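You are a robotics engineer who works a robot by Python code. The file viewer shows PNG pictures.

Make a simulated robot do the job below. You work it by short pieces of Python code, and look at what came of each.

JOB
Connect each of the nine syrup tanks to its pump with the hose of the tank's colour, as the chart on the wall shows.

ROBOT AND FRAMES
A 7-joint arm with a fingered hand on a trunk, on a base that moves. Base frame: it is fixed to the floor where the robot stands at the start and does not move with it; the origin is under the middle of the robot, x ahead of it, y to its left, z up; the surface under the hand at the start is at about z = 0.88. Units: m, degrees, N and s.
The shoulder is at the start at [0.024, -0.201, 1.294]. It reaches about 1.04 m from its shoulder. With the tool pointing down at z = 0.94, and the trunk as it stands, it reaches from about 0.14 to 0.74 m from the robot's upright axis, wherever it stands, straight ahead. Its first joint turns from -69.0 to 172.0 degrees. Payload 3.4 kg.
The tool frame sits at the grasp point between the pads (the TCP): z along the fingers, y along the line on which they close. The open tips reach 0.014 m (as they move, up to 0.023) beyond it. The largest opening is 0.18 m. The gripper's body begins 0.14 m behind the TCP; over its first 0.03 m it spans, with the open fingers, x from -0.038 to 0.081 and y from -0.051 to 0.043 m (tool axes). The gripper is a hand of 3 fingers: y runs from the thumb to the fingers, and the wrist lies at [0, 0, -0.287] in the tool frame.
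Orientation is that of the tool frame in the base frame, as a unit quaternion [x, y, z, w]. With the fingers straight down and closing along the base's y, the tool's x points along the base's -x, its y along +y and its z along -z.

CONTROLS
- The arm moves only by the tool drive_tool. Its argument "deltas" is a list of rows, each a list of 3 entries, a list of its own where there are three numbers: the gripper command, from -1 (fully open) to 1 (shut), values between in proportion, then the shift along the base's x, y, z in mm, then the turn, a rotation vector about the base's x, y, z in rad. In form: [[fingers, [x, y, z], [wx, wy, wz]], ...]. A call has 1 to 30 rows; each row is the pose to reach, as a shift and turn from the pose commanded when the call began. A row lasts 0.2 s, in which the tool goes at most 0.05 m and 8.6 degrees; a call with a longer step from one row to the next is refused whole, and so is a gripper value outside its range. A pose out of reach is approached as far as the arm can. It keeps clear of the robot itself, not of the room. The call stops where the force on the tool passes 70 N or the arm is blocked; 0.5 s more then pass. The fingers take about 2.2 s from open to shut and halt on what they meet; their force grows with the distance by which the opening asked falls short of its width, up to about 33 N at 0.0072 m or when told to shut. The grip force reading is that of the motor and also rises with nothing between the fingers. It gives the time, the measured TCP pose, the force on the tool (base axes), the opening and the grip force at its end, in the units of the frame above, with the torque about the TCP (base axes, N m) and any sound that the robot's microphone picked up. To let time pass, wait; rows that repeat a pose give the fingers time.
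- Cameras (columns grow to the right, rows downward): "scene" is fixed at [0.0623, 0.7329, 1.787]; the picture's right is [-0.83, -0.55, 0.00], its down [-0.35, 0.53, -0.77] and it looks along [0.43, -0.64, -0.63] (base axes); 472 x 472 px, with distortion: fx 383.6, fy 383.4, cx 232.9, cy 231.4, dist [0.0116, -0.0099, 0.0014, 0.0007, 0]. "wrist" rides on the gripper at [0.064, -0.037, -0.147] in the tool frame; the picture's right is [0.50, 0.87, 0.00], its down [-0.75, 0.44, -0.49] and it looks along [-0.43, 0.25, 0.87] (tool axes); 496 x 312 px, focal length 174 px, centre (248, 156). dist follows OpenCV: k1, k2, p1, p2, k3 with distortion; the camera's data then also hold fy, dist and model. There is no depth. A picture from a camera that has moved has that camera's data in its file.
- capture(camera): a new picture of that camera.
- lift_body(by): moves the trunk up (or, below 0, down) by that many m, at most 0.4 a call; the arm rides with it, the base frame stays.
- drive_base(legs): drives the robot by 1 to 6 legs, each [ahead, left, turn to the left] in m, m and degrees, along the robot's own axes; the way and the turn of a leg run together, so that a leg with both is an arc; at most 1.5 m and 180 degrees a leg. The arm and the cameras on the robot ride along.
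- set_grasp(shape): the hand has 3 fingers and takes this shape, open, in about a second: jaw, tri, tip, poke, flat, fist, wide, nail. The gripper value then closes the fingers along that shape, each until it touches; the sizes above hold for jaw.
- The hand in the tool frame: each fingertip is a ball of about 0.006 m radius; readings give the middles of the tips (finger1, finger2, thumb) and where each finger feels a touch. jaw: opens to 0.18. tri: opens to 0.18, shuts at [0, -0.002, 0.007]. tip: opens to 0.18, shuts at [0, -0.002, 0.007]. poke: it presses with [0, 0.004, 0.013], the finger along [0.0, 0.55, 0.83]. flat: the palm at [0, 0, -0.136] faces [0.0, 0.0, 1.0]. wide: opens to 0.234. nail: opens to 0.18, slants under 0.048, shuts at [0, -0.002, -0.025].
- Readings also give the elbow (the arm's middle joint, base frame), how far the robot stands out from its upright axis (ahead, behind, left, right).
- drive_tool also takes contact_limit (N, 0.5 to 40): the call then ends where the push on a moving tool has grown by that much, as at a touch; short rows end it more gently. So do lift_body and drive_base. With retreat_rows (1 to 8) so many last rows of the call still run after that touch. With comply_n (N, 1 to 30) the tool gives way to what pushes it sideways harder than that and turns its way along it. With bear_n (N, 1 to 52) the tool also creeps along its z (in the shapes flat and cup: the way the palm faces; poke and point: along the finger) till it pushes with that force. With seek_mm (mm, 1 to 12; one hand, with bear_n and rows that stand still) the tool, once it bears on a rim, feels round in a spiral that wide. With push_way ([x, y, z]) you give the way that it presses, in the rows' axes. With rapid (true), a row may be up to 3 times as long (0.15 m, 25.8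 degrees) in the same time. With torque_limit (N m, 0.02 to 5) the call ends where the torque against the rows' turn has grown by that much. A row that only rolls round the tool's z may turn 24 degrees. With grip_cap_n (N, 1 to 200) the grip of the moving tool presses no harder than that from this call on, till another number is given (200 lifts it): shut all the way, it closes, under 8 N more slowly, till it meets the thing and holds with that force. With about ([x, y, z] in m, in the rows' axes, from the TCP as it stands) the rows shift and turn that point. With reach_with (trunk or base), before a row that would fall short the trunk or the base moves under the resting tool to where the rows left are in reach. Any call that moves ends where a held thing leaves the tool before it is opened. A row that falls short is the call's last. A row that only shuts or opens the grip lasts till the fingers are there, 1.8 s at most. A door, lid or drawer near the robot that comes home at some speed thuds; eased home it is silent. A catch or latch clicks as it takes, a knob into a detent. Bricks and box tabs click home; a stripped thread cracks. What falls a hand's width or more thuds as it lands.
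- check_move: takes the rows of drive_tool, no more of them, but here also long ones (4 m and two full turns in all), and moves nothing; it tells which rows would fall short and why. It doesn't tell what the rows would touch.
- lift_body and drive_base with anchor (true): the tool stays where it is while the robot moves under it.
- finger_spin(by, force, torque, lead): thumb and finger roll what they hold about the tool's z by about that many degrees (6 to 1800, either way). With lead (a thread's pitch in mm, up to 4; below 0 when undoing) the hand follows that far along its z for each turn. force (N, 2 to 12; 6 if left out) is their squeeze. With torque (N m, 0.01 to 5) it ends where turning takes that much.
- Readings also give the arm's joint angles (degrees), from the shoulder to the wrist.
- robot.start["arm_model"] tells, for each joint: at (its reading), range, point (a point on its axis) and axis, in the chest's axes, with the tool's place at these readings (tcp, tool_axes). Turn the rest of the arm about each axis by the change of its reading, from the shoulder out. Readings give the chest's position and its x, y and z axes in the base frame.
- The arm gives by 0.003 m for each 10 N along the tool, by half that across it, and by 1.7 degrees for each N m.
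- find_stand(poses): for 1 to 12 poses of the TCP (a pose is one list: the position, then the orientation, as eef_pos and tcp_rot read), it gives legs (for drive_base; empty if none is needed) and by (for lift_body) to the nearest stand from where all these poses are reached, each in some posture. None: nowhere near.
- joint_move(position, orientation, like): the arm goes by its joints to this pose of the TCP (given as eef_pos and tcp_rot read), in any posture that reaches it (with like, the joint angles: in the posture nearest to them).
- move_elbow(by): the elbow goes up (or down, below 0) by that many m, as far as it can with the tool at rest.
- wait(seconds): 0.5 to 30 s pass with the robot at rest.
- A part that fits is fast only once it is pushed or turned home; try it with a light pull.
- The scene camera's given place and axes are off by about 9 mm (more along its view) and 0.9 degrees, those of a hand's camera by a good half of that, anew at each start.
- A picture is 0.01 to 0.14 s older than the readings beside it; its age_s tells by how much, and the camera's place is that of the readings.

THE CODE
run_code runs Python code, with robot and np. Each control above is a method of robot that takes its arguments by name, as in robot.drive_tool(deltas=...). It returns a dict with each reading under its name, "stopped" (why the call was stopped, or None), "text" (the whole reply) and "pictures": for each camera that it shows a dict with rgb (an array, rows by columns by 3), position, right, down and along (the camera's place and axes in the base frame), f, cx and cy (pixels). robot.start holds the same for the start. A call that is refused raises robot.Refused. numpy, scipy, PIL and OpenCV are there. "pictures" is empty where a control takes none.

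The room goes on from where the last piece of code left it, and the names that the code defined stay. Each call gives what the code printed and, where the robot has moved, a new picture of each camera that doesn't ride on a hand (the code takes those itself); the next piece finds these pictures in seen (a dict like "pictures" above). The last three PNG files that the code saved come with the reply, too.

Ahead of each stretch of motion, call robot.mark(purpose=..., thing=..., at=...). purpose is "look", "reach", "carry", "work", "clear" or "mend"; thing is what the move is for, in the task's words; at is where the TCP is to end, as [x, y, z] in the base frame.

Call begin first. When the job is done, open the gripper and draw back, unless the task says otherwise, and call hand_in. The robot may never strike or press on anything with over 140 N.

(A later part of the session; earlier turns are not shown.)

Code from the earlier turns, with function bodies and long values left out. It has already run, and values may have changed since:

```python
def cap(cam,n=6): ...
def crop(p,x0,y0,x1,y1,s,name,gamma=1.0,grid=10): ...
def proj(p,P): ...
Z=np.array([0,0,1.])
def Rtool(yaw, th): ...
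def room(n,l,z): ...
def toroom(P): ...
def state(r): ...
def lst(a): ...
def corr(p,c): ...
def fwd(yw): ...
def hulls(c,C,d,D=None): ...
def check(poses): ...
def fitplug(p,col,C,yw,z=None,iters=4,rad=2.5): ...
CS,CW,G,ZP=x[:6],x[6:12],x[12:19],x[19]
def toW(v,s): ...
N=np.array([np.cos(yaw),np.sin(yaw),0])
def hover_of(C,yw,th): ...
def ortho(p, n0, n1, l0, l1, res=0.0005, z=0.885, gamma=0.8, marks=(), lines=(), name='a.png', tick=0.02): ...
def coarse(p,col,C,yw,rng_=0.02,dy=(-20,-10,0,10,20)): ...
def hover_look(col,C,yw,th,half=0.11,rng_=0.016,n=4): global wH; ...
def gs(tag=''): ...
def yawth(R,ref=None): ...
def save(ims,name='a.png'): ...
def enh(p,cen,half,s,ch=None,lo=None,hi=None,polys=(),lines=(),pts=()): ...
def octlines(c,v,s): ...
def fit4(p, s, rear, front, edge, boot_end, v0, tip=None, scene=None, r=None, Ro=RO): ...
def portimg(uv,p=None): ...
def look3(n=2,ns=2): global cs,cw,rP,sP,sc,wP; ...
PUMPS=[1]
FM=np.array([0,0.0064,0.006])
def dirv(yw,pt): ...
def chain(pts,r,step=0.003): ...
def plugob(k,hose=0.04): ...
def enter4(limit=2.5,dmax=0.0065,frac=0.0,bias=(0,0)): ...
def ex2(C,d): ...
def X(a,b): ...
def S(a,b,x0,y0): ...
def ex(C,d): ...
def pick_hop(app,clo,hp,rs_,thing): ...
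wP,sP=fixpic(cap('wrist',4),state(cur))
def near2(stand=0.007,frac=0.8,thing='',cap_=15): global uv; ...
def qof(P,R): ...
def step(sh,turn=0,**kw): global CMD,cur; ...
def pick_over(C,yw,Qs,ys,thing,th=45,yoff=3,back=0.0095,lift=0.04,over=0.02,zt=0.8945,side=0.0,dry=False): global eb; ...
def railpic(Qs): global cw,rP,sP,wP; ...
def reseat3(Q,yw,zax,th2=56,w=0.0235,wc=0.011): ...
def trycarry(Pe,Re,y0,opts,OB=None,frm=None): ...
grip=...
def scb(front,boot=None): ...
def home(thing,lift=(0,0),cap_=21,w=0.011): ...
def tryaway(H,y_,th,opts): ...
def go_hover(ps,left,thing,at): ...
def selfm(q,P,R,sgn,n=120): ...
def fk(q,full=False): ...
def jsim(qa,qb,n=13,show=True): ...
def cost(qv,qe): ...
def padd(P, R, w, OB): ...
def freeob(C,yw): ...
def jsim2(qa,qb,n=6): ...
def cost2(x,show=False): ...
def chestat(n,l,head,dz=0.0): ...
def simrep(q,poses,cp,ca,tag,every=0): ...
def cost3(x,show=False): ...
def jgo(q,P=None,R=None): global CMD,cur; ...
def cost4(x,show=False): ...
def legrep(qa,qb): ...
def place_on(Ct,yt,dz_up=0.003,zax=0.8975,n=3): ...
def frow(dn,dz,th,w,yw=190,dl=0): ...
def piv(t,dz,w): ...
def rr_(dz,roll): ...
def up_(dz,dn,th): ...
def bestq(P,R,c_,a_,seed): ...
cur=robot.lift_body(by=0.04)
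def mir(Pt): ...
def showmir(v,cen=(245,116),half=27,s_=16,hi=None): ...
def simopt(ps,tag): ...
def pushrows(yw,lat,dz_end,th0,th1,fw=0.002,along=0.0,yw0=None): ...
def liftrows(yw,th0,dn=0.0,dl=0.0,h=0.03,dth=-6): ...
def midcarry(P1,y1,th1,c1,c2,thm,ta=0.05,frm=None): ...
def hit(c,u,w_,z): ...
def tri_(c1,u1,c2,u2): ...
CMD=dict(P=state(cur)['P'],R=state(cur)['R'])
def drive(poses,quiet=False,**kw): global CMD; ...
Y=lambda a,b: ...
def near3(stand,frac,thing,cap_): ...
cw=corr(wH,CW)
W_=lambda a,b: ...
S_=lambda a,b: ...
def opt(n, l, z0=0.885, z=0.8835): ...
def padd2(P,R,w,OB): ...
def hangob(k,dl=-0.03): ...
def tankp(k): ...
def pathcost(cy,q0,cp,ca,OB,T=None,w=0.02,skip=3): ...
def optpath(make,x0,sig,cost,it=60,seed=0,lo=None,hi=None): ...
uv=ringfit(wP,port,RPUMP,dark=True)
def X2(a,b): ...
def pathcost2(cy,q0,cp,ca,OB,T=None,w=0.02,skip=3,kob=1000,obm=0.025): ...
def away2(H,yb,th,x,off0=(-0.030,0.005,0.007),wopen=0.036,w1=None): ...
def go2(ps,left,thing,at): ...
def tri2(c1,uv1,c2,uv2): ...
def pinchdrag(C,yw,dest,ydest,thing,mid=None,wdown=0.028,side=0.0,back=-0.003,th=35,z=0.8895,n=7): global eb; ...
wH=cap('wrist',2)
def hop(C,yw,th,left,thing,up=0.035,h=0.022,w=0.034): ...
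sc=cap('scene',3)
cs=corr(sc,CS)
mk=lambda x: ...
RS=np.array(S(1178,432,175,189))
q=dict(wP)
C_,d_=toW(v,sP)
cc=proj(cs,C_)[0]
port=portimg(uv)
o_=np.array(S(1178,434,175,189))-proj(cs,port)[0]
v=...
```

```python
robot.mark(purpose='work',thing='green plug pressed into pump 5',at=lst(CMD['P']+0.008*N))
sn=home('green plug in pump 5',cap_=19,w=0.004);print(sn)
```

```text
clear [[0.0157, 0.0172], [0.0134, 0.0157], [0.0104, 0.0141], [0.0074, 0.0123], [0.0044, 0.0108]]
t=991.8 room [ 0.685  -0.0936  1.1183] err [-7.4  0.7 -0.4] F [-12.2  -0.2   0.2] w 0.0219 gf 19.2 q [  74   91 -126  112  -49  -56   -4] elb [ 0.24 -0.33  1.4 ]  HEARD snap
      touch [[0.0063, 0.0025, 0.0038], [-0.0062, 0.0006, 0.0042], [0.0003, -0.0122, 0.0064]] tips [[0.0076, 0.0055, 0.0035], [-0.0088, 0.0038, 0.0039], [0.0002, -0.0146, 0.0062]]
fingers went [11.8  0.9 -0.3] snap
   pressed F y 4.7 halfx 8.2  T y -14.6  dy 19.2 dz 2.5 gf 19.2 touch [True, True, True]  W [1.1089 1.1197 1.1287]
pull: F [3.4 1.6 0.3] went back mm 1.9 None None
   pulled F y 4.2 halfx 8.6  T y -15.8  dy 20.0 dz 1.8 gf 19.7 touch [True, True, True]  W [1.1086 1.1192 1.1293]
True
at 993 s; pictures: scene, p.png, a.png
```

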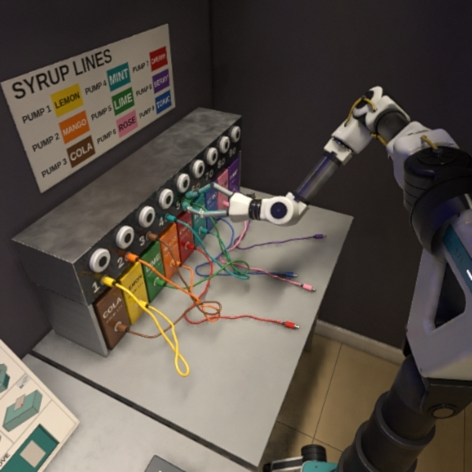

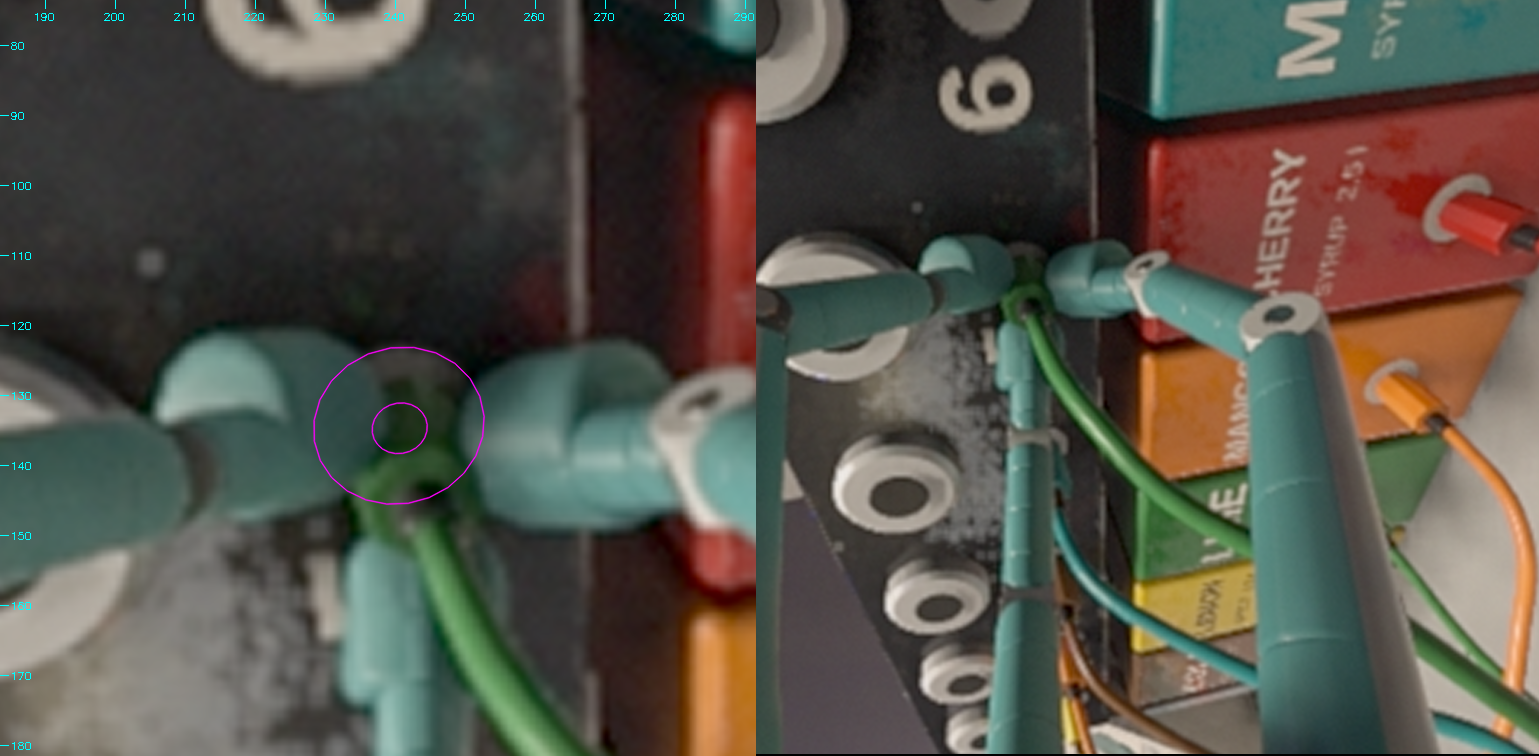

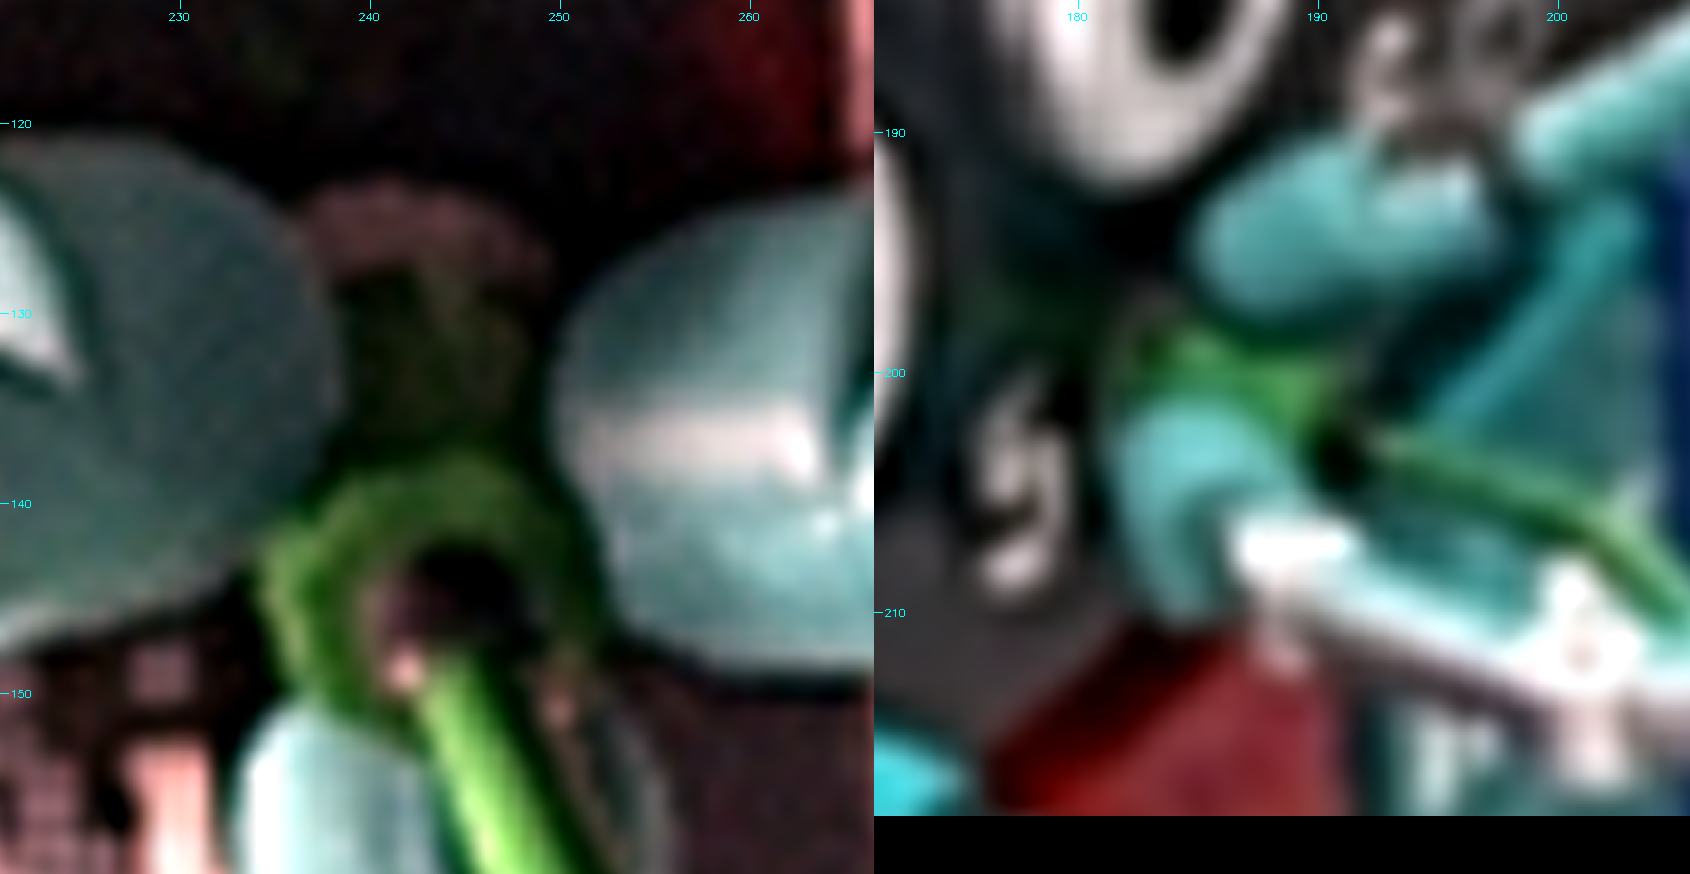

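```python
s0=state(cur);P=CMD['P']-0.0025*N
robot.mark(purpose='work',thing='light pull on the green plug in pump 5',at=lst(P))
r=drive([(P,CMD['R'],grip)]*3,quiet=True);print(toroom(np.array(r['ft_force'])).round(1),((s0['P']-state(r)['P'])@N*1e3).round(1),r.get('heard'));gs('pulled')
PUMPS.append(5)
wP=cap('wrist',2);sc=cap('scene',6);cs=corr(sc,CS);cw=corr(wP,CW)
save([crop(sc,150,185,340,340,7,None,0.8,grid=10)],'a.png')
save([crop(wP,0,0,496,312,3,None,0.8,grid=20)],'b.png')
```

```text
[9.7 1.8 0.4] 1.1 None
   pulled F y 3.1 halfx 8.3  T y -15.8  dy 18.9 dz 1.4 gf 19.1 touch [True, True, True]  W [1.1104 1.1213 1.1302]
at 993 s; pictures: scene, a.png, b.png
```

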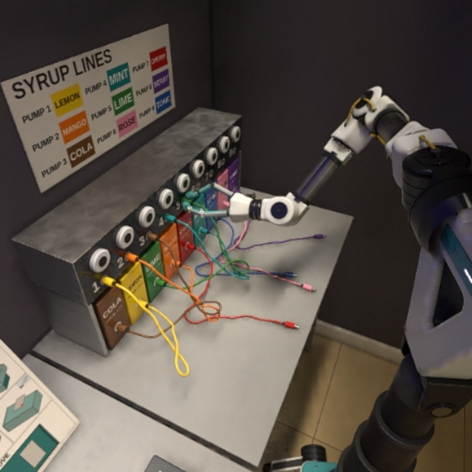

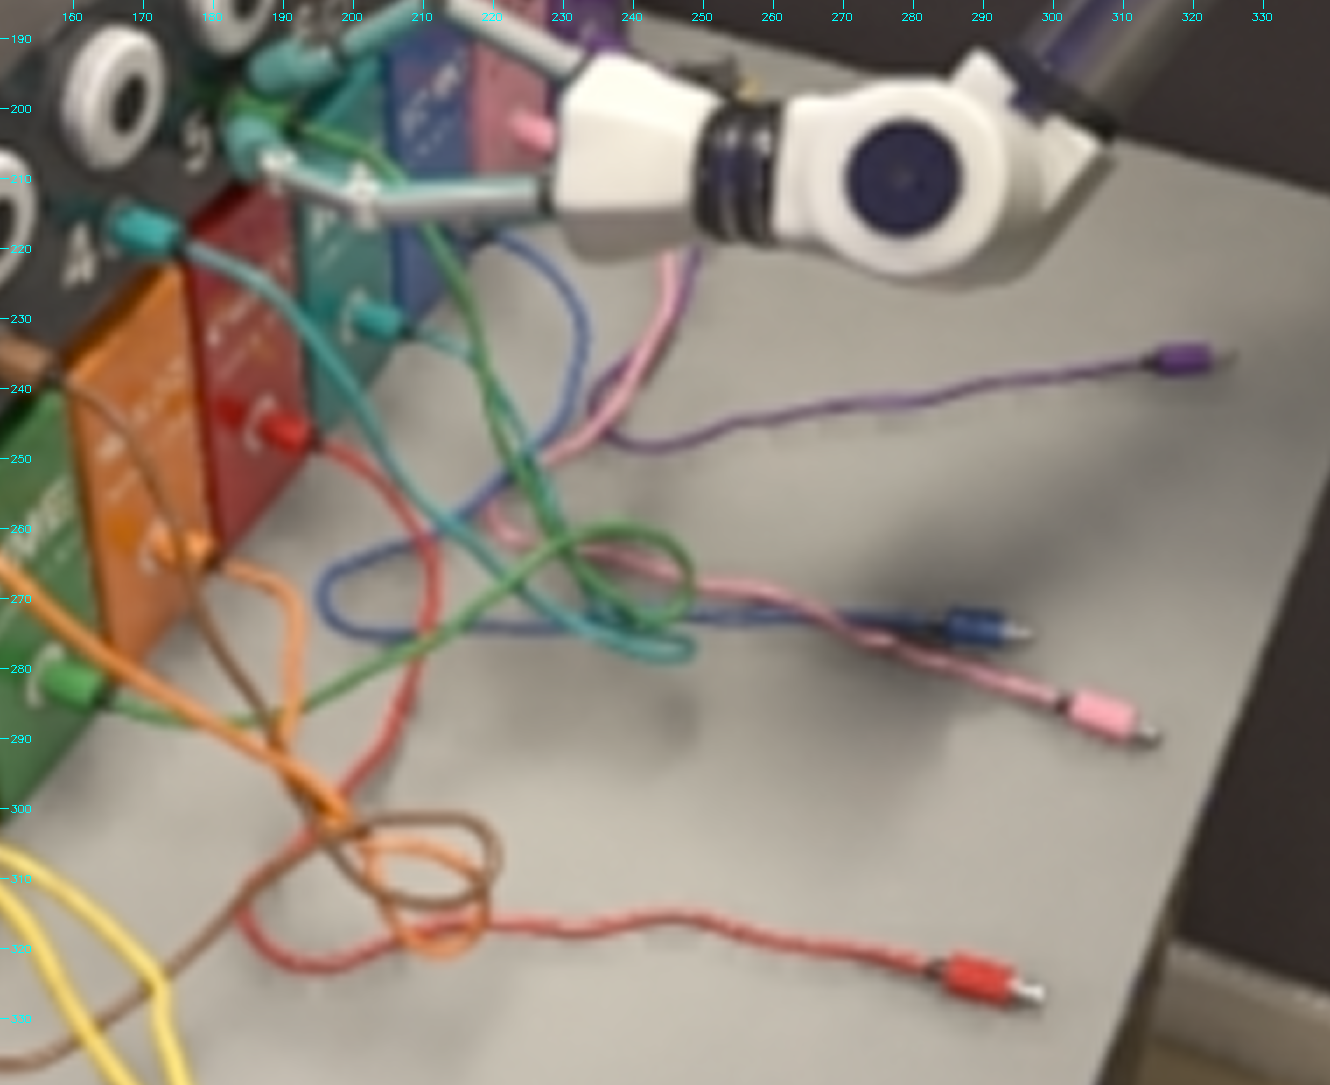

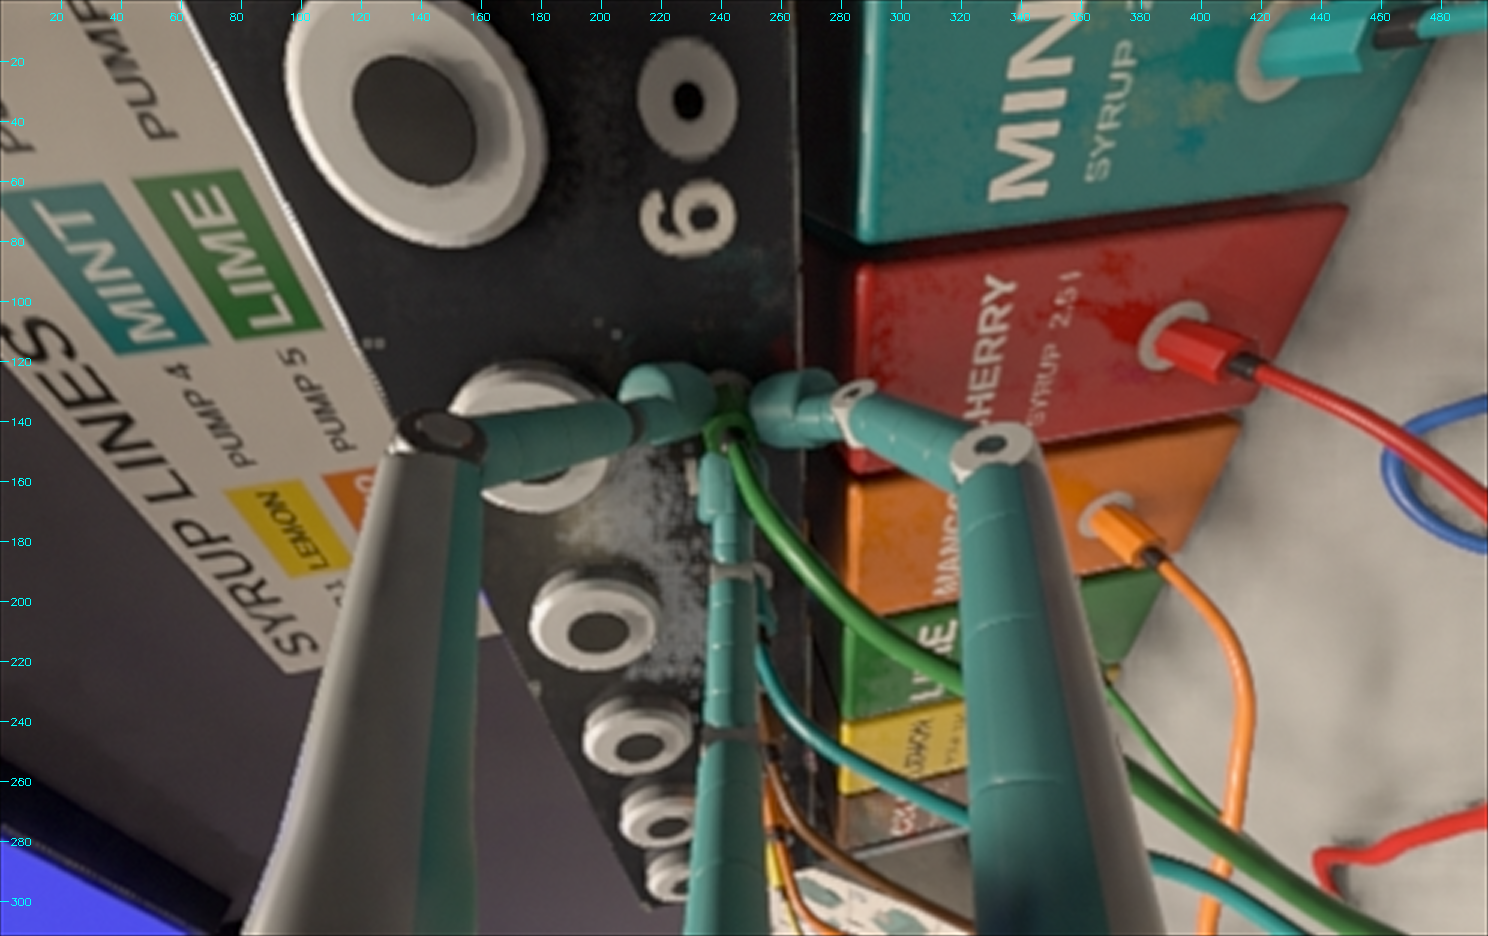

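```python
def scz(pts): return [hit(cs,u-o_[0],w_-o_[1],z) for u,w_,z in pts]
gpts=scz([(193,202,1.12),(205,209,1.105),(215,225,1.06),(221,245,1.01),(230,263,0.97),(243,273,0.945),(248,267,0.96),(240,260,0.98),(222,269,0.98),(195,285,0.95)])
mpts=scz([(177,220,1.12),(190,228,1.10),(200,242,1.06),(212,258,1.02),(230,272,0.97),(247,278,0.95),(232,266,0.93)])
print([toroom(p).round(2).tolist() for p in gpts]);print([toroom(p).round(2).tolist() for p in mpts])
OBh=np.vstack([hangob(3,0.02),hangob(2,-0.05),plugob(4,0.02),chain(mpts,0.008,0.008),chain(gpts[1:],0.008,0.008),chain([room(0.55,0.1,1.0),room(0.47,0.13,0.97),room(0.5,0.12,0.95)],0.02,0.01)])
a=fitplug(sc,'r',room(0.304,0.028,0.888),194);print(toroom(a[0]),a[1:3])
Cr=room(0.3044,0.027,0.888);H,RH=hover_of(Cr,194,45);H=H-0.012*Z+0.006*fwd(194)
s=state(cur)
mk=lambda x:away2(H,194,45,x,off0=(-0.030,-0.005,0.007),w1=0.04)
LO2=[-0.25,-0.08,0.02,-0.1,-0.25,0.05,20,8,0.05,0.42];HI2=[-0.03,0.03,0.15,0.3,0.1,0.3,65,45,0.38,0.8]
ps,xa=optpath(mk,[-0.08,-0.01,0.06,0.15,-0.12,0.22,36,20,0.26,0.56],[0.03]*6+[5,5,0.05,0.05],lambda p:pathcost2(p[3:],s['q'],s['cp'],s['ca'],OBh,None,w=0.04,skip=5,obm=0.02),it=90,lo=LO2,hi=HI2)
print(check(ps[:30])[:100])
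print([(toroom(P).round(2).tolist(),np.round(yawth(R,280)).tolist()) for P,R,g in ps[::3]])
```

```text
[[0.67, -0.1, 1.12], [0.63, -0.11, 1.1], [0.6, -0.1, 1.06], [0.57, -0.08, 1.01], [0.53, -0.05, 0.97], [0.48, -0.05, 0.94], [0.47, -0.07, 0.96], [0.5, -0.07, 0.98], [0.53, -0.01, 0.98], [0.59, 0.06, 0.95]]
[[0.67, -0.01, 1.12], [0.63, -0.01, 1.1], [0.6, -0.01, 1.06], [0.56, -0.0, 1.02], [0.51, -0.02, 0.97], [0.46, -0.04, 0.95], [0.53, -0.08, 0.93]]
[0.3025 0.0254 0.8881] (np.float64(197.329760143836), 19)
[-0.057, -0.045, 0.092, 0.169, -0.123, 0.144, 30.341, 17.164, 0.187, 0.538] 5.4 {'n': 31, 'err': np.float64(0.0), 'mg': 7, 'cl': array([0.051, 0.033, 0.055, 0.433]), 'ob': np.float64(0.021), 'ez': np.float64(1.3), 'ln': np.float64(0.46), 'dT': 0, 'q': array([ 51.,  64., -83., 112., 104., -92.,  61.]), 'iob': 5}
every row is in reach
fingertips at the last pose, as now bent (base frame): [[0.361, 0.056, 0.965],
[([0.68, -0.09, 1.12], [365.0, 80.0]), ([0.65, -0.1, 1.13], [365.0, 80.0]), ([0.64, -0.11, 1.14], [360.0, 65.0]), ([0.62, -0.11, 1.15], [349.0, 42.0]), ([0.59, -0.12, 1.15], [335.0, 27.0]), ([0.56, -0.11, 1.14], [317.0, 24.0]), ([0.53, -0.1, 1.12], [294.0, 19.0]), ([0.49, -0.08, 1.08], [271.0, 17.0]), ([0.45, -0.06, 1.04], [250.0, 20.0]), ([0.4, -0.03, 1.0], [228.0, 26.0]), ([0.35, 0.01, 0.96], [207.0, 37.0]), ([0.32, 0.03, 0.93], [194.0, 45.0])]
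at 993 s; pictures: scene
```

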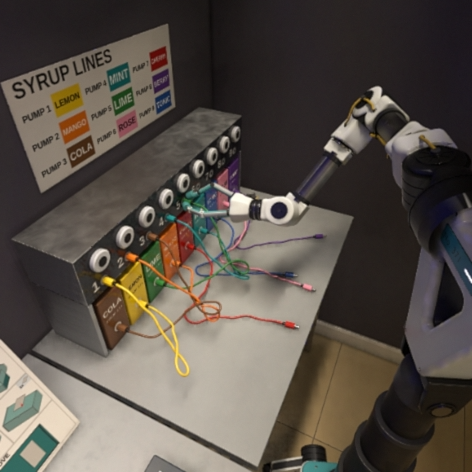

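```python
r=go2(ps,'green plug in pump 5','free plug of the red hose',Cr)
a=hover_look('r',Cr,195,45)
b=fitplug(wH,'p',*coarse(wH,'p',room(0.297,-0.137,0.888),189,0.012));print(toroom(b[0]),b[1:3])
save([b[3],ortho(wH,0.25,0.50,-0.22,0.08,res=0.0004,z=0.886,name=None,lines=[(b[0]-0.05*fwd(b[1]),b[0]+0.03*fwd(b[1]))])],'b.png')
```

```text
t=994.7 room [ 0.6524 -0.0976  1.1255] err [ 0.4  1.7 -0.2] F [-0.2 -0.1  0.2] w 0.0372 gf 0.0 q [  72   95 -125  118  -52  -58   -5] elb [ 0.21 -0.34  1.41]  
t=1001.8 room [0.3186 0.0297 0.9286] err [-0.4  1.3  0.9] F [-1.2  0.7  0.4] w 0.0383 gf 0.0 q [ 40  63 -68 113 101 -97  62] elb [ 0.33 -0.24  1.28]  
(array([0.2965, 0.0698, 0.8881]), np.float64(195.49347159933157), 47) [0.3036 0.0239 0.8881]
[ 0.2998 -0.1337  0.8881] (np.float64(193.3373117873765), 19)
at 1002 s; pictures: scene, a.png, b.png
```

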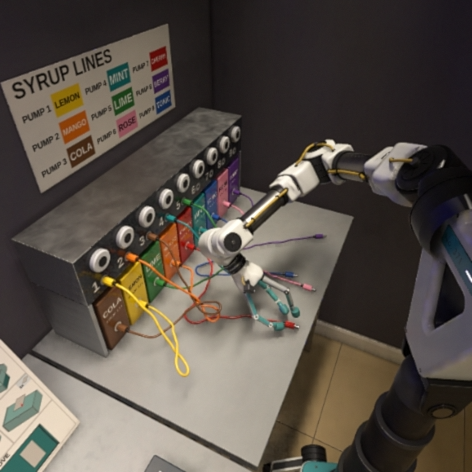

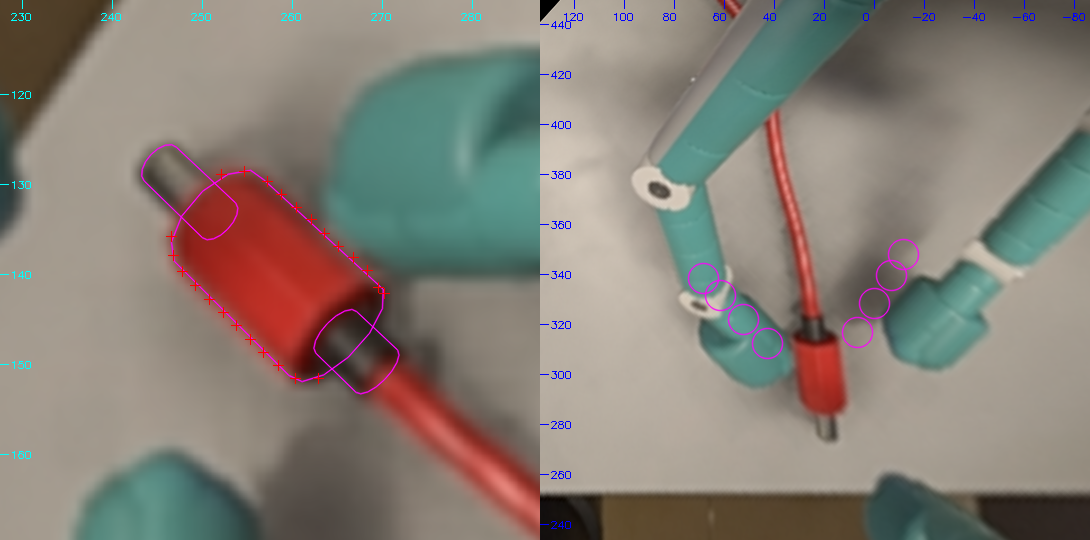

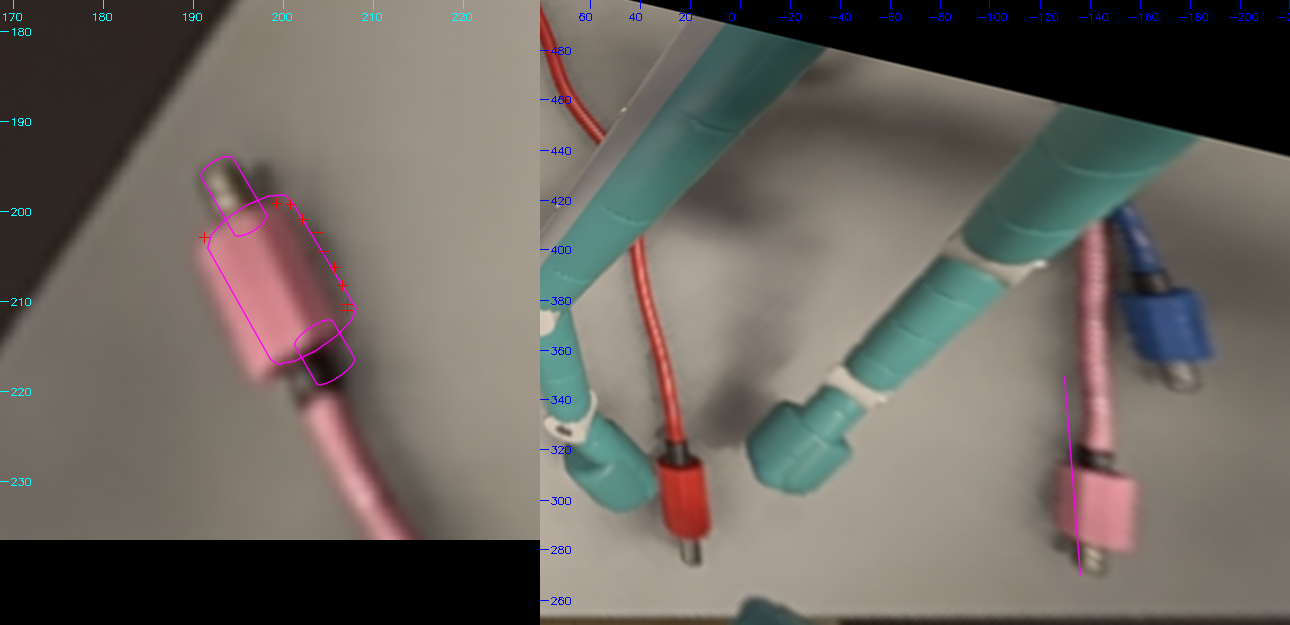

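```python
Cr,yr=a[0],a[1];Cp,yp=room(0.298,-0.138,0.888),187
Qs=Cp-0.010*fwd(yp)
pick_over(Cr,yr-1,Qs,yp+1,'free plug of the red hose',th=45,yoff=1,back=0.008,lift=0.035,over=0.002,zt=0.9055)
```

```text
10 0.116 every row is in reach
t=1004.4 room [0.3113 0.023  0.8937] err [ 0.6 -0.7  1.5] F [1.1 0.  7.2] w 0.0235 gf 7.4 q [ 37  61 -70 110  97 -96  60] elb [ 0.33 -0.22  1.26]  
      touch [[0.0084, 0.0049, 0.0065], [-0.0091, 0.0048, 0.0057], [-0.0003, -0.0132, 0.0088]] tips [[0.0118, 0.0038, 0.0048], [-0.0127, 0.0037, 0.0047], [0.0001, -0.0148, 0.0063]]
   closed F y 3.8 halfx 12.2  T y -14.8  dy 18.6 dz 1.5 gf 7.4 touch [True, True, True]  W [0.8876 0.8878 0.8998]
contact z [-2.4 -1.7  8.9]
t=1007.0 room [ 0.3084 -0.14    0.9144] err [-0.9 -0.9 -0.9] F [ 0.7  0.1 -0.9] w 0.0222 gf 7.8 q [ 32  77 -68 101 106 -96  41] elb [ 0.29 -0.29  1.33]  
      touch [[0.0078, 0.006, 0.0049], [-0.0073, 0.0057, 0.0058], [-0.0002, -0.008, 0.0083]] tips [[0.0128, 0.0066, 0.0054], [-0.012, 0.006, 0.0064], [-0.0002, -0.0124, 0.0056]]
   on hose F y 6.3 halfx 12.4  T y -12.4  dy 18.7 dz -0.3 gf 7.8 touch [True, True, True]  W [0.9058 0.9058 0.9206]
[18.6 18.4 27.4]
finger mid [ 0.3077 -0.1397  0.9058]
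at 1007 s; pictures: scene, a.png
```

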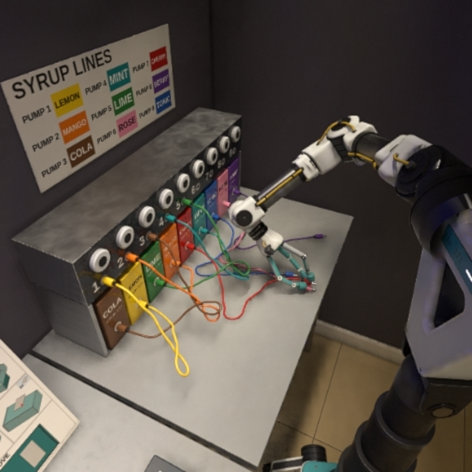

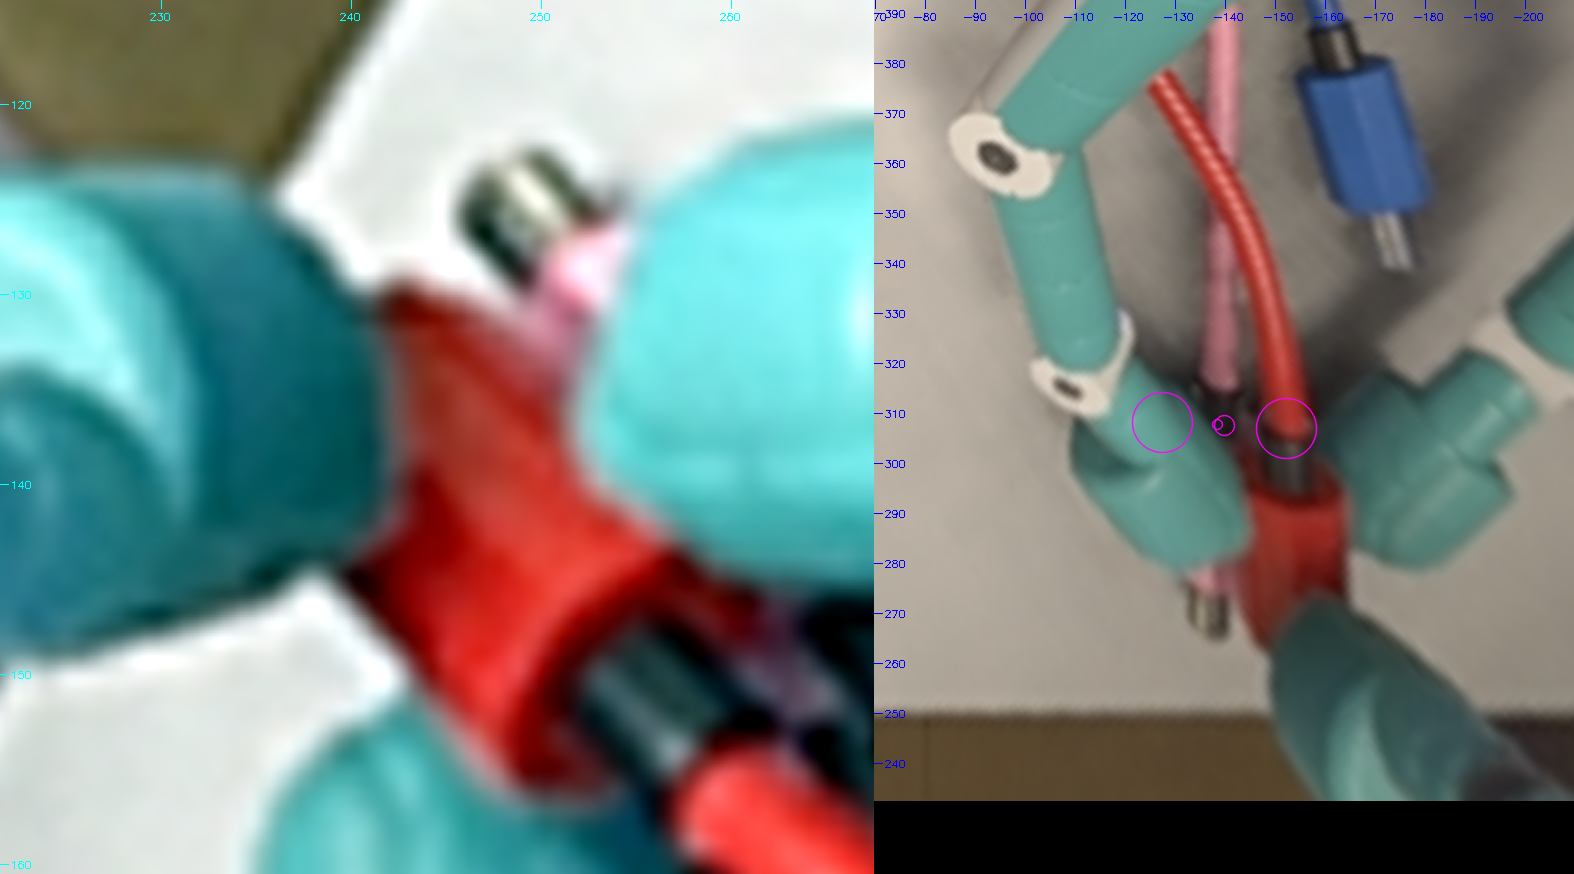

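```python
robot.mark(purpose='work',thing='red plug, seated deeper in the fingers',at=lst(CMD['P']-0.012*Z))
r=drive(pushrows(185,0.0028,-0.0165,51,61,along=0.001,yw0=188),grip_cap_n=3,contact_limit=14);gs('pushed')
railpic(Qs)
```

```text
t=1009.1 room [ 0.3103 -0.136   0.9051] err [ 0.  -0.8  2.7] F [0.2 0.5 5.2] w 0.024 gf 3.2 q [  32   68  -68   86  110 -105   38] elb [ 0.3  -0.26  1.29] STOP stopped in row 7: the held thing left the tool; the commanded pose is now t 
      touch [[0.0084, 0.009, 0.0069], [-0.0078, 0.0096, 0.0083], [-0.0004, -0.0155, 0.0092]] tips [[0.0115, 0.0049, 0.0062], [-0.012, 0.006, 0.0064], [-0.0005, -0.0191, 0.0068]]
   pushed F y 5.4 halfx 11.8  T y -19.1  dy 24.5 dz 0.5 gf 3.2 touch [True, True, True]  W [0.8978 0.8968 0.9186]
finger mid [ 0.3074 -0.136   0.8973]
at 1009 s; pictures: scene, a.png
```

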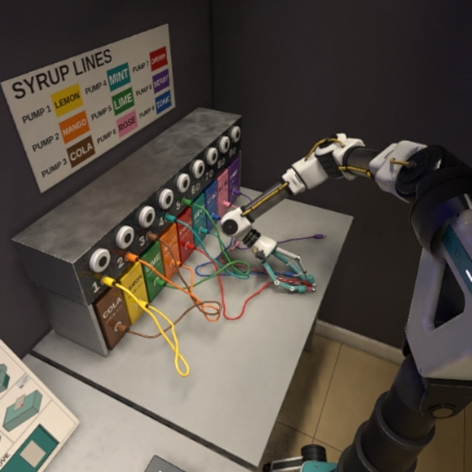

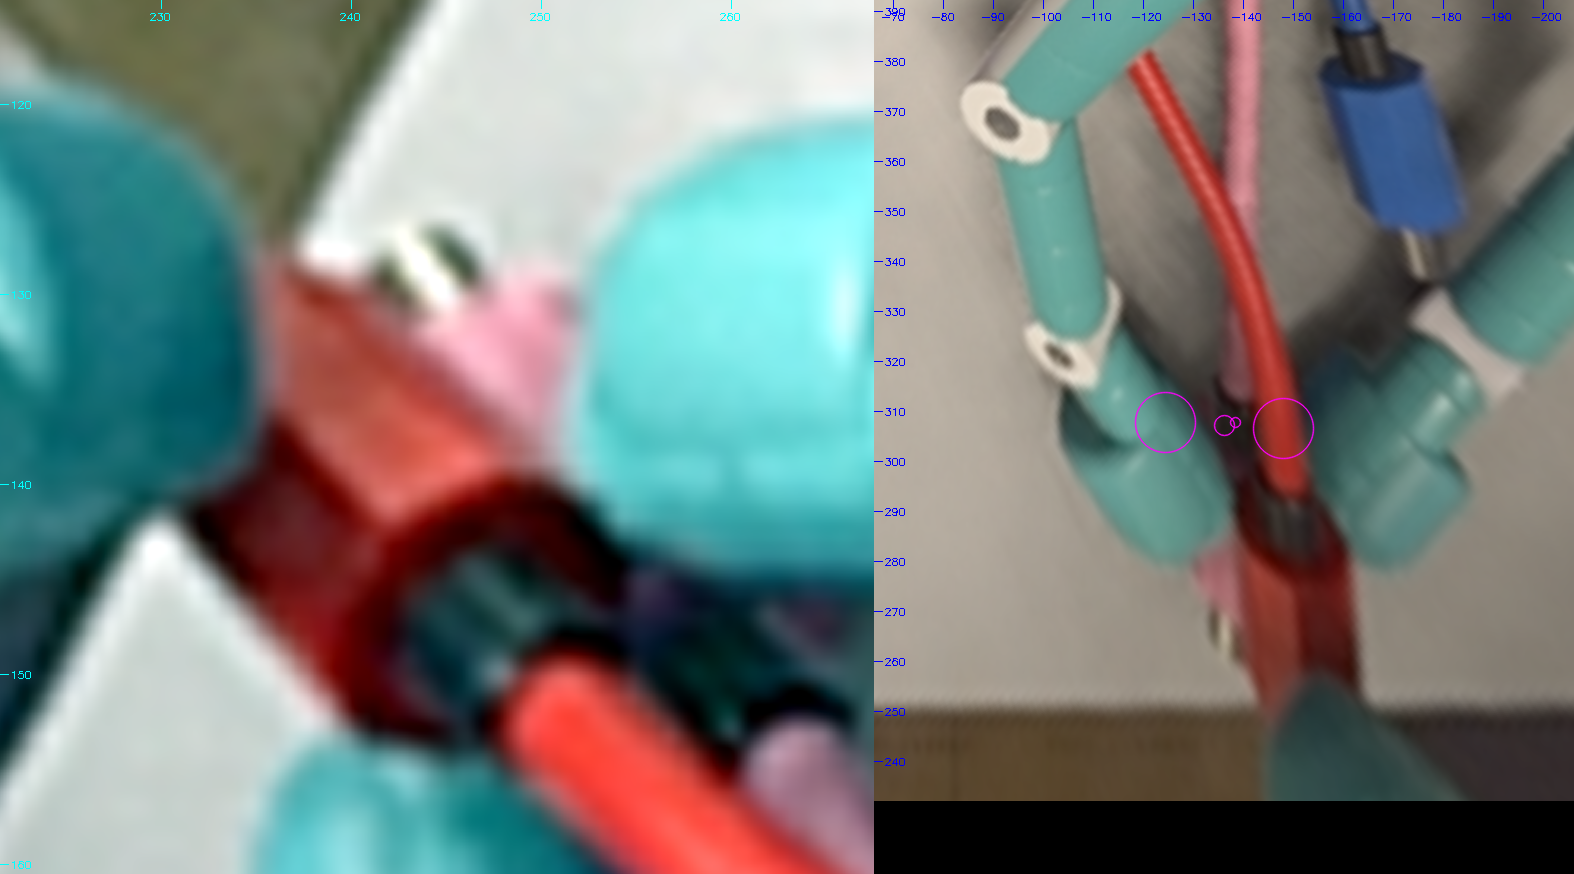

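```python
v=fit4(wP,sP,{0:X(345,660),1:X(395,522),2:X(515,470),3:X(605,520)},{2:X(280,262),3:X(385,305)},[X(200,535),X(320,680),X(440,375),X(500,425),X(400,750)],X(570,735),np.array([0,-0.008,0.012,61,0,0]))
q=dict(wP);q['rgb']=255*(wP['rgb']/255)**0.55;C_,d_=toW(v,sP);print(toroom(C_),np.degrees(np.arctan2(d_[1],d_[0]))%360,yawth(CMD['R'],200))
save([enh(q,(243,138),26,17,lines=octlines(cw,v,sP),polys=hulls(cw,C_,d_)[1:]),enh(q,(243,138),26,17,polys=hulls(cw,room(0.296,-0.1358,0.888),fwd(185)))],'a.png')
```

```text
v [ -0.0032  -0.0054   0.0106  59.5191  -8.5644 -46.8521] sd [0.6 0.3 1.5 1.1 0.9 2.1] 
res [-0.7 -1.2  0.7  1.6 -0.   1.1  0.2 -0.9  1.3  0.6 -0.8 -0.6 -2.1 -1.2 -1.7 -1.2 -0.4 -0.3 -1.9  0.4  0.8 -0.3  0.3]
along [-10.9  -7.8   3.4] above [-6.7 -7.7 13.7] side [ 12.1 -11.2   2.1] tip px [230.2 130.3] dir [-0.996 -0.08   0.031] tip rel [-431.1  -44.4 -215.7]
[ 0.2987 -0.1382  0.9043] 193.35967739163678 (np.float64(184.99999999999997), np.float64(61.0))
at 1009 s; pictures: a.png
```

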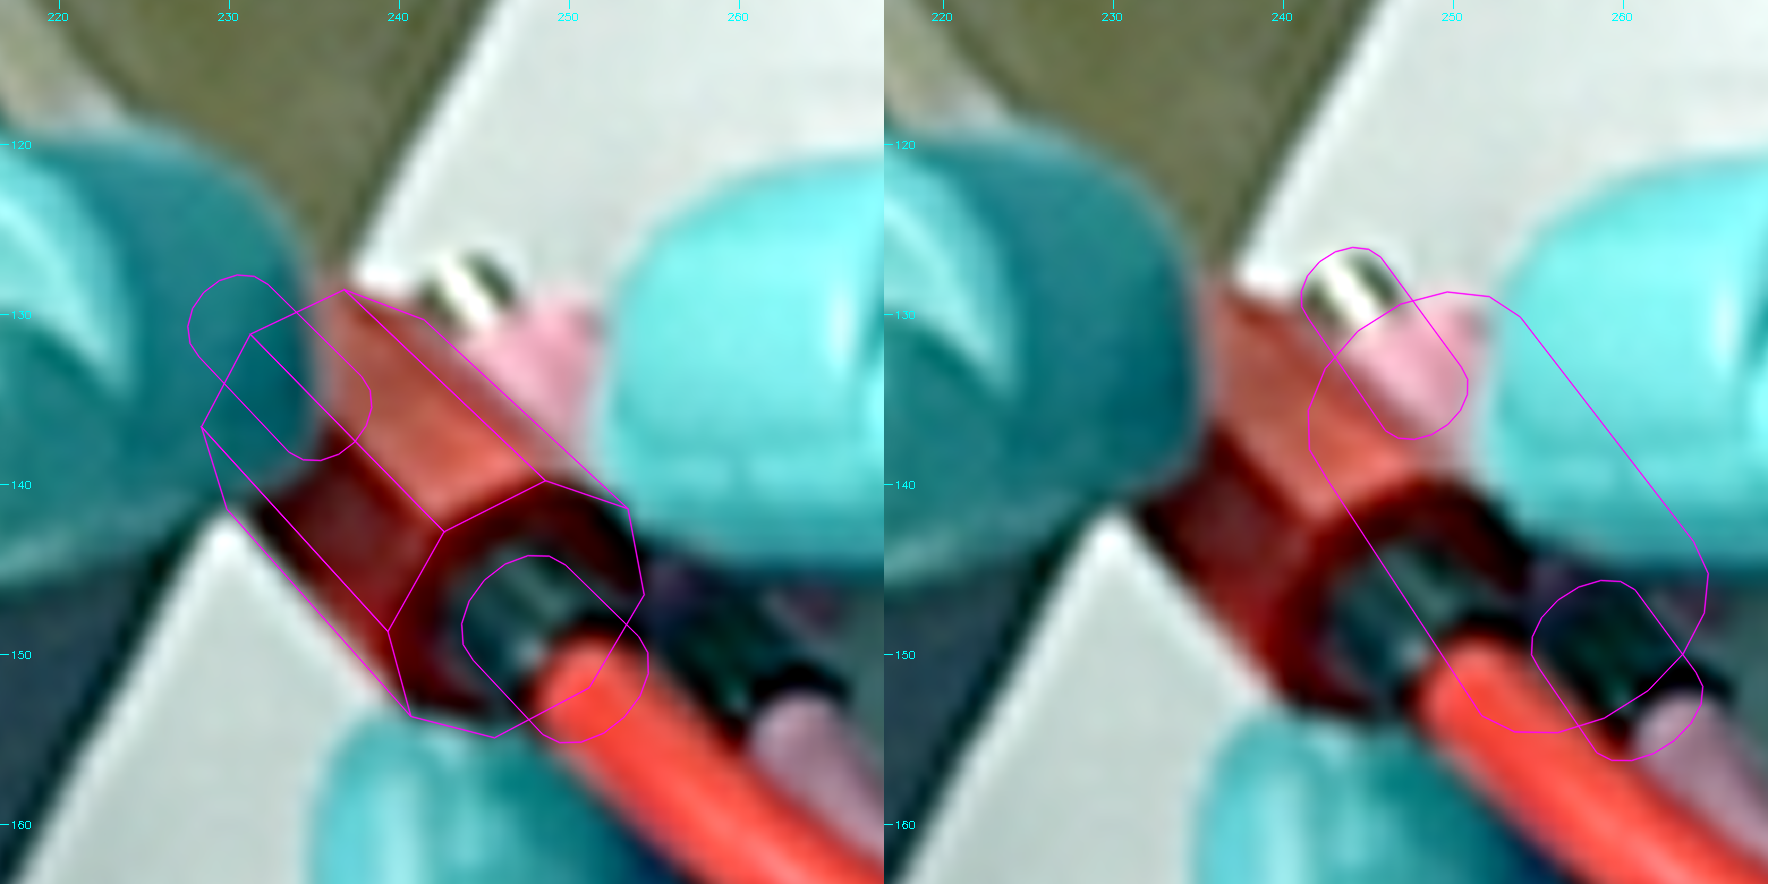

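```python
ps=liftrows(190,61,0.0,-0.006,h=0.035,dth=-8)
F0=CMD['P']+CMD['R']@FM;R1=Rtool(190,61);dF=0.0015*fwd(190)+room(0,-0.0005,0)
ps[0]=(F0+dF+0.0005*Z-R1@FM,R1,ps[0][2]);ps[1]=(F0+dF+0.002*Z-R1@FM,R1,ps[1][2])
ps=ps[:2]+[(P+dF,R,g) for P,R,g in ps[2:]]
robot.mark(purpose='carry',thing='free plug of the red hose, to pump 7',at=lst(CMD['P']+0.035*Z))
r=drive(ps,grip_cap_n=7);gs('lifted')
railpic(Qs)
```

```text
t=1010.8 room [ 0.3092 -0.1413  0.938 ] err [1.6 0.3 0.4] F [-0.1 -0.2 -0.4] w 0.0211 gf 7.1 q [  33   77  -67  102  107 -100   41] elb [ 0.28 -0.29  1.33]  
      touch [[0.0072, 0.0029, 0.0044], [-0.0072, 0.0031, 0.0051], [0.0005, -0.0107, 0.0071]] tips [[0.0104, 0.0056, 0.0051], [-0.0092, 0.0065, 0.0055], [0.0, -0.0151, 0.0062]]
   lifted F y 6.0 halfx 9.8  T y -15.1  dy 21.2 dz 0.9 gf 7.1 touch [True, True, True]  W [0.9305 0.9295 0.9464]
finger mid [ 0.3086 -0.1407  0.93  ]
at 1011 s; pictures: scene, a.png
```

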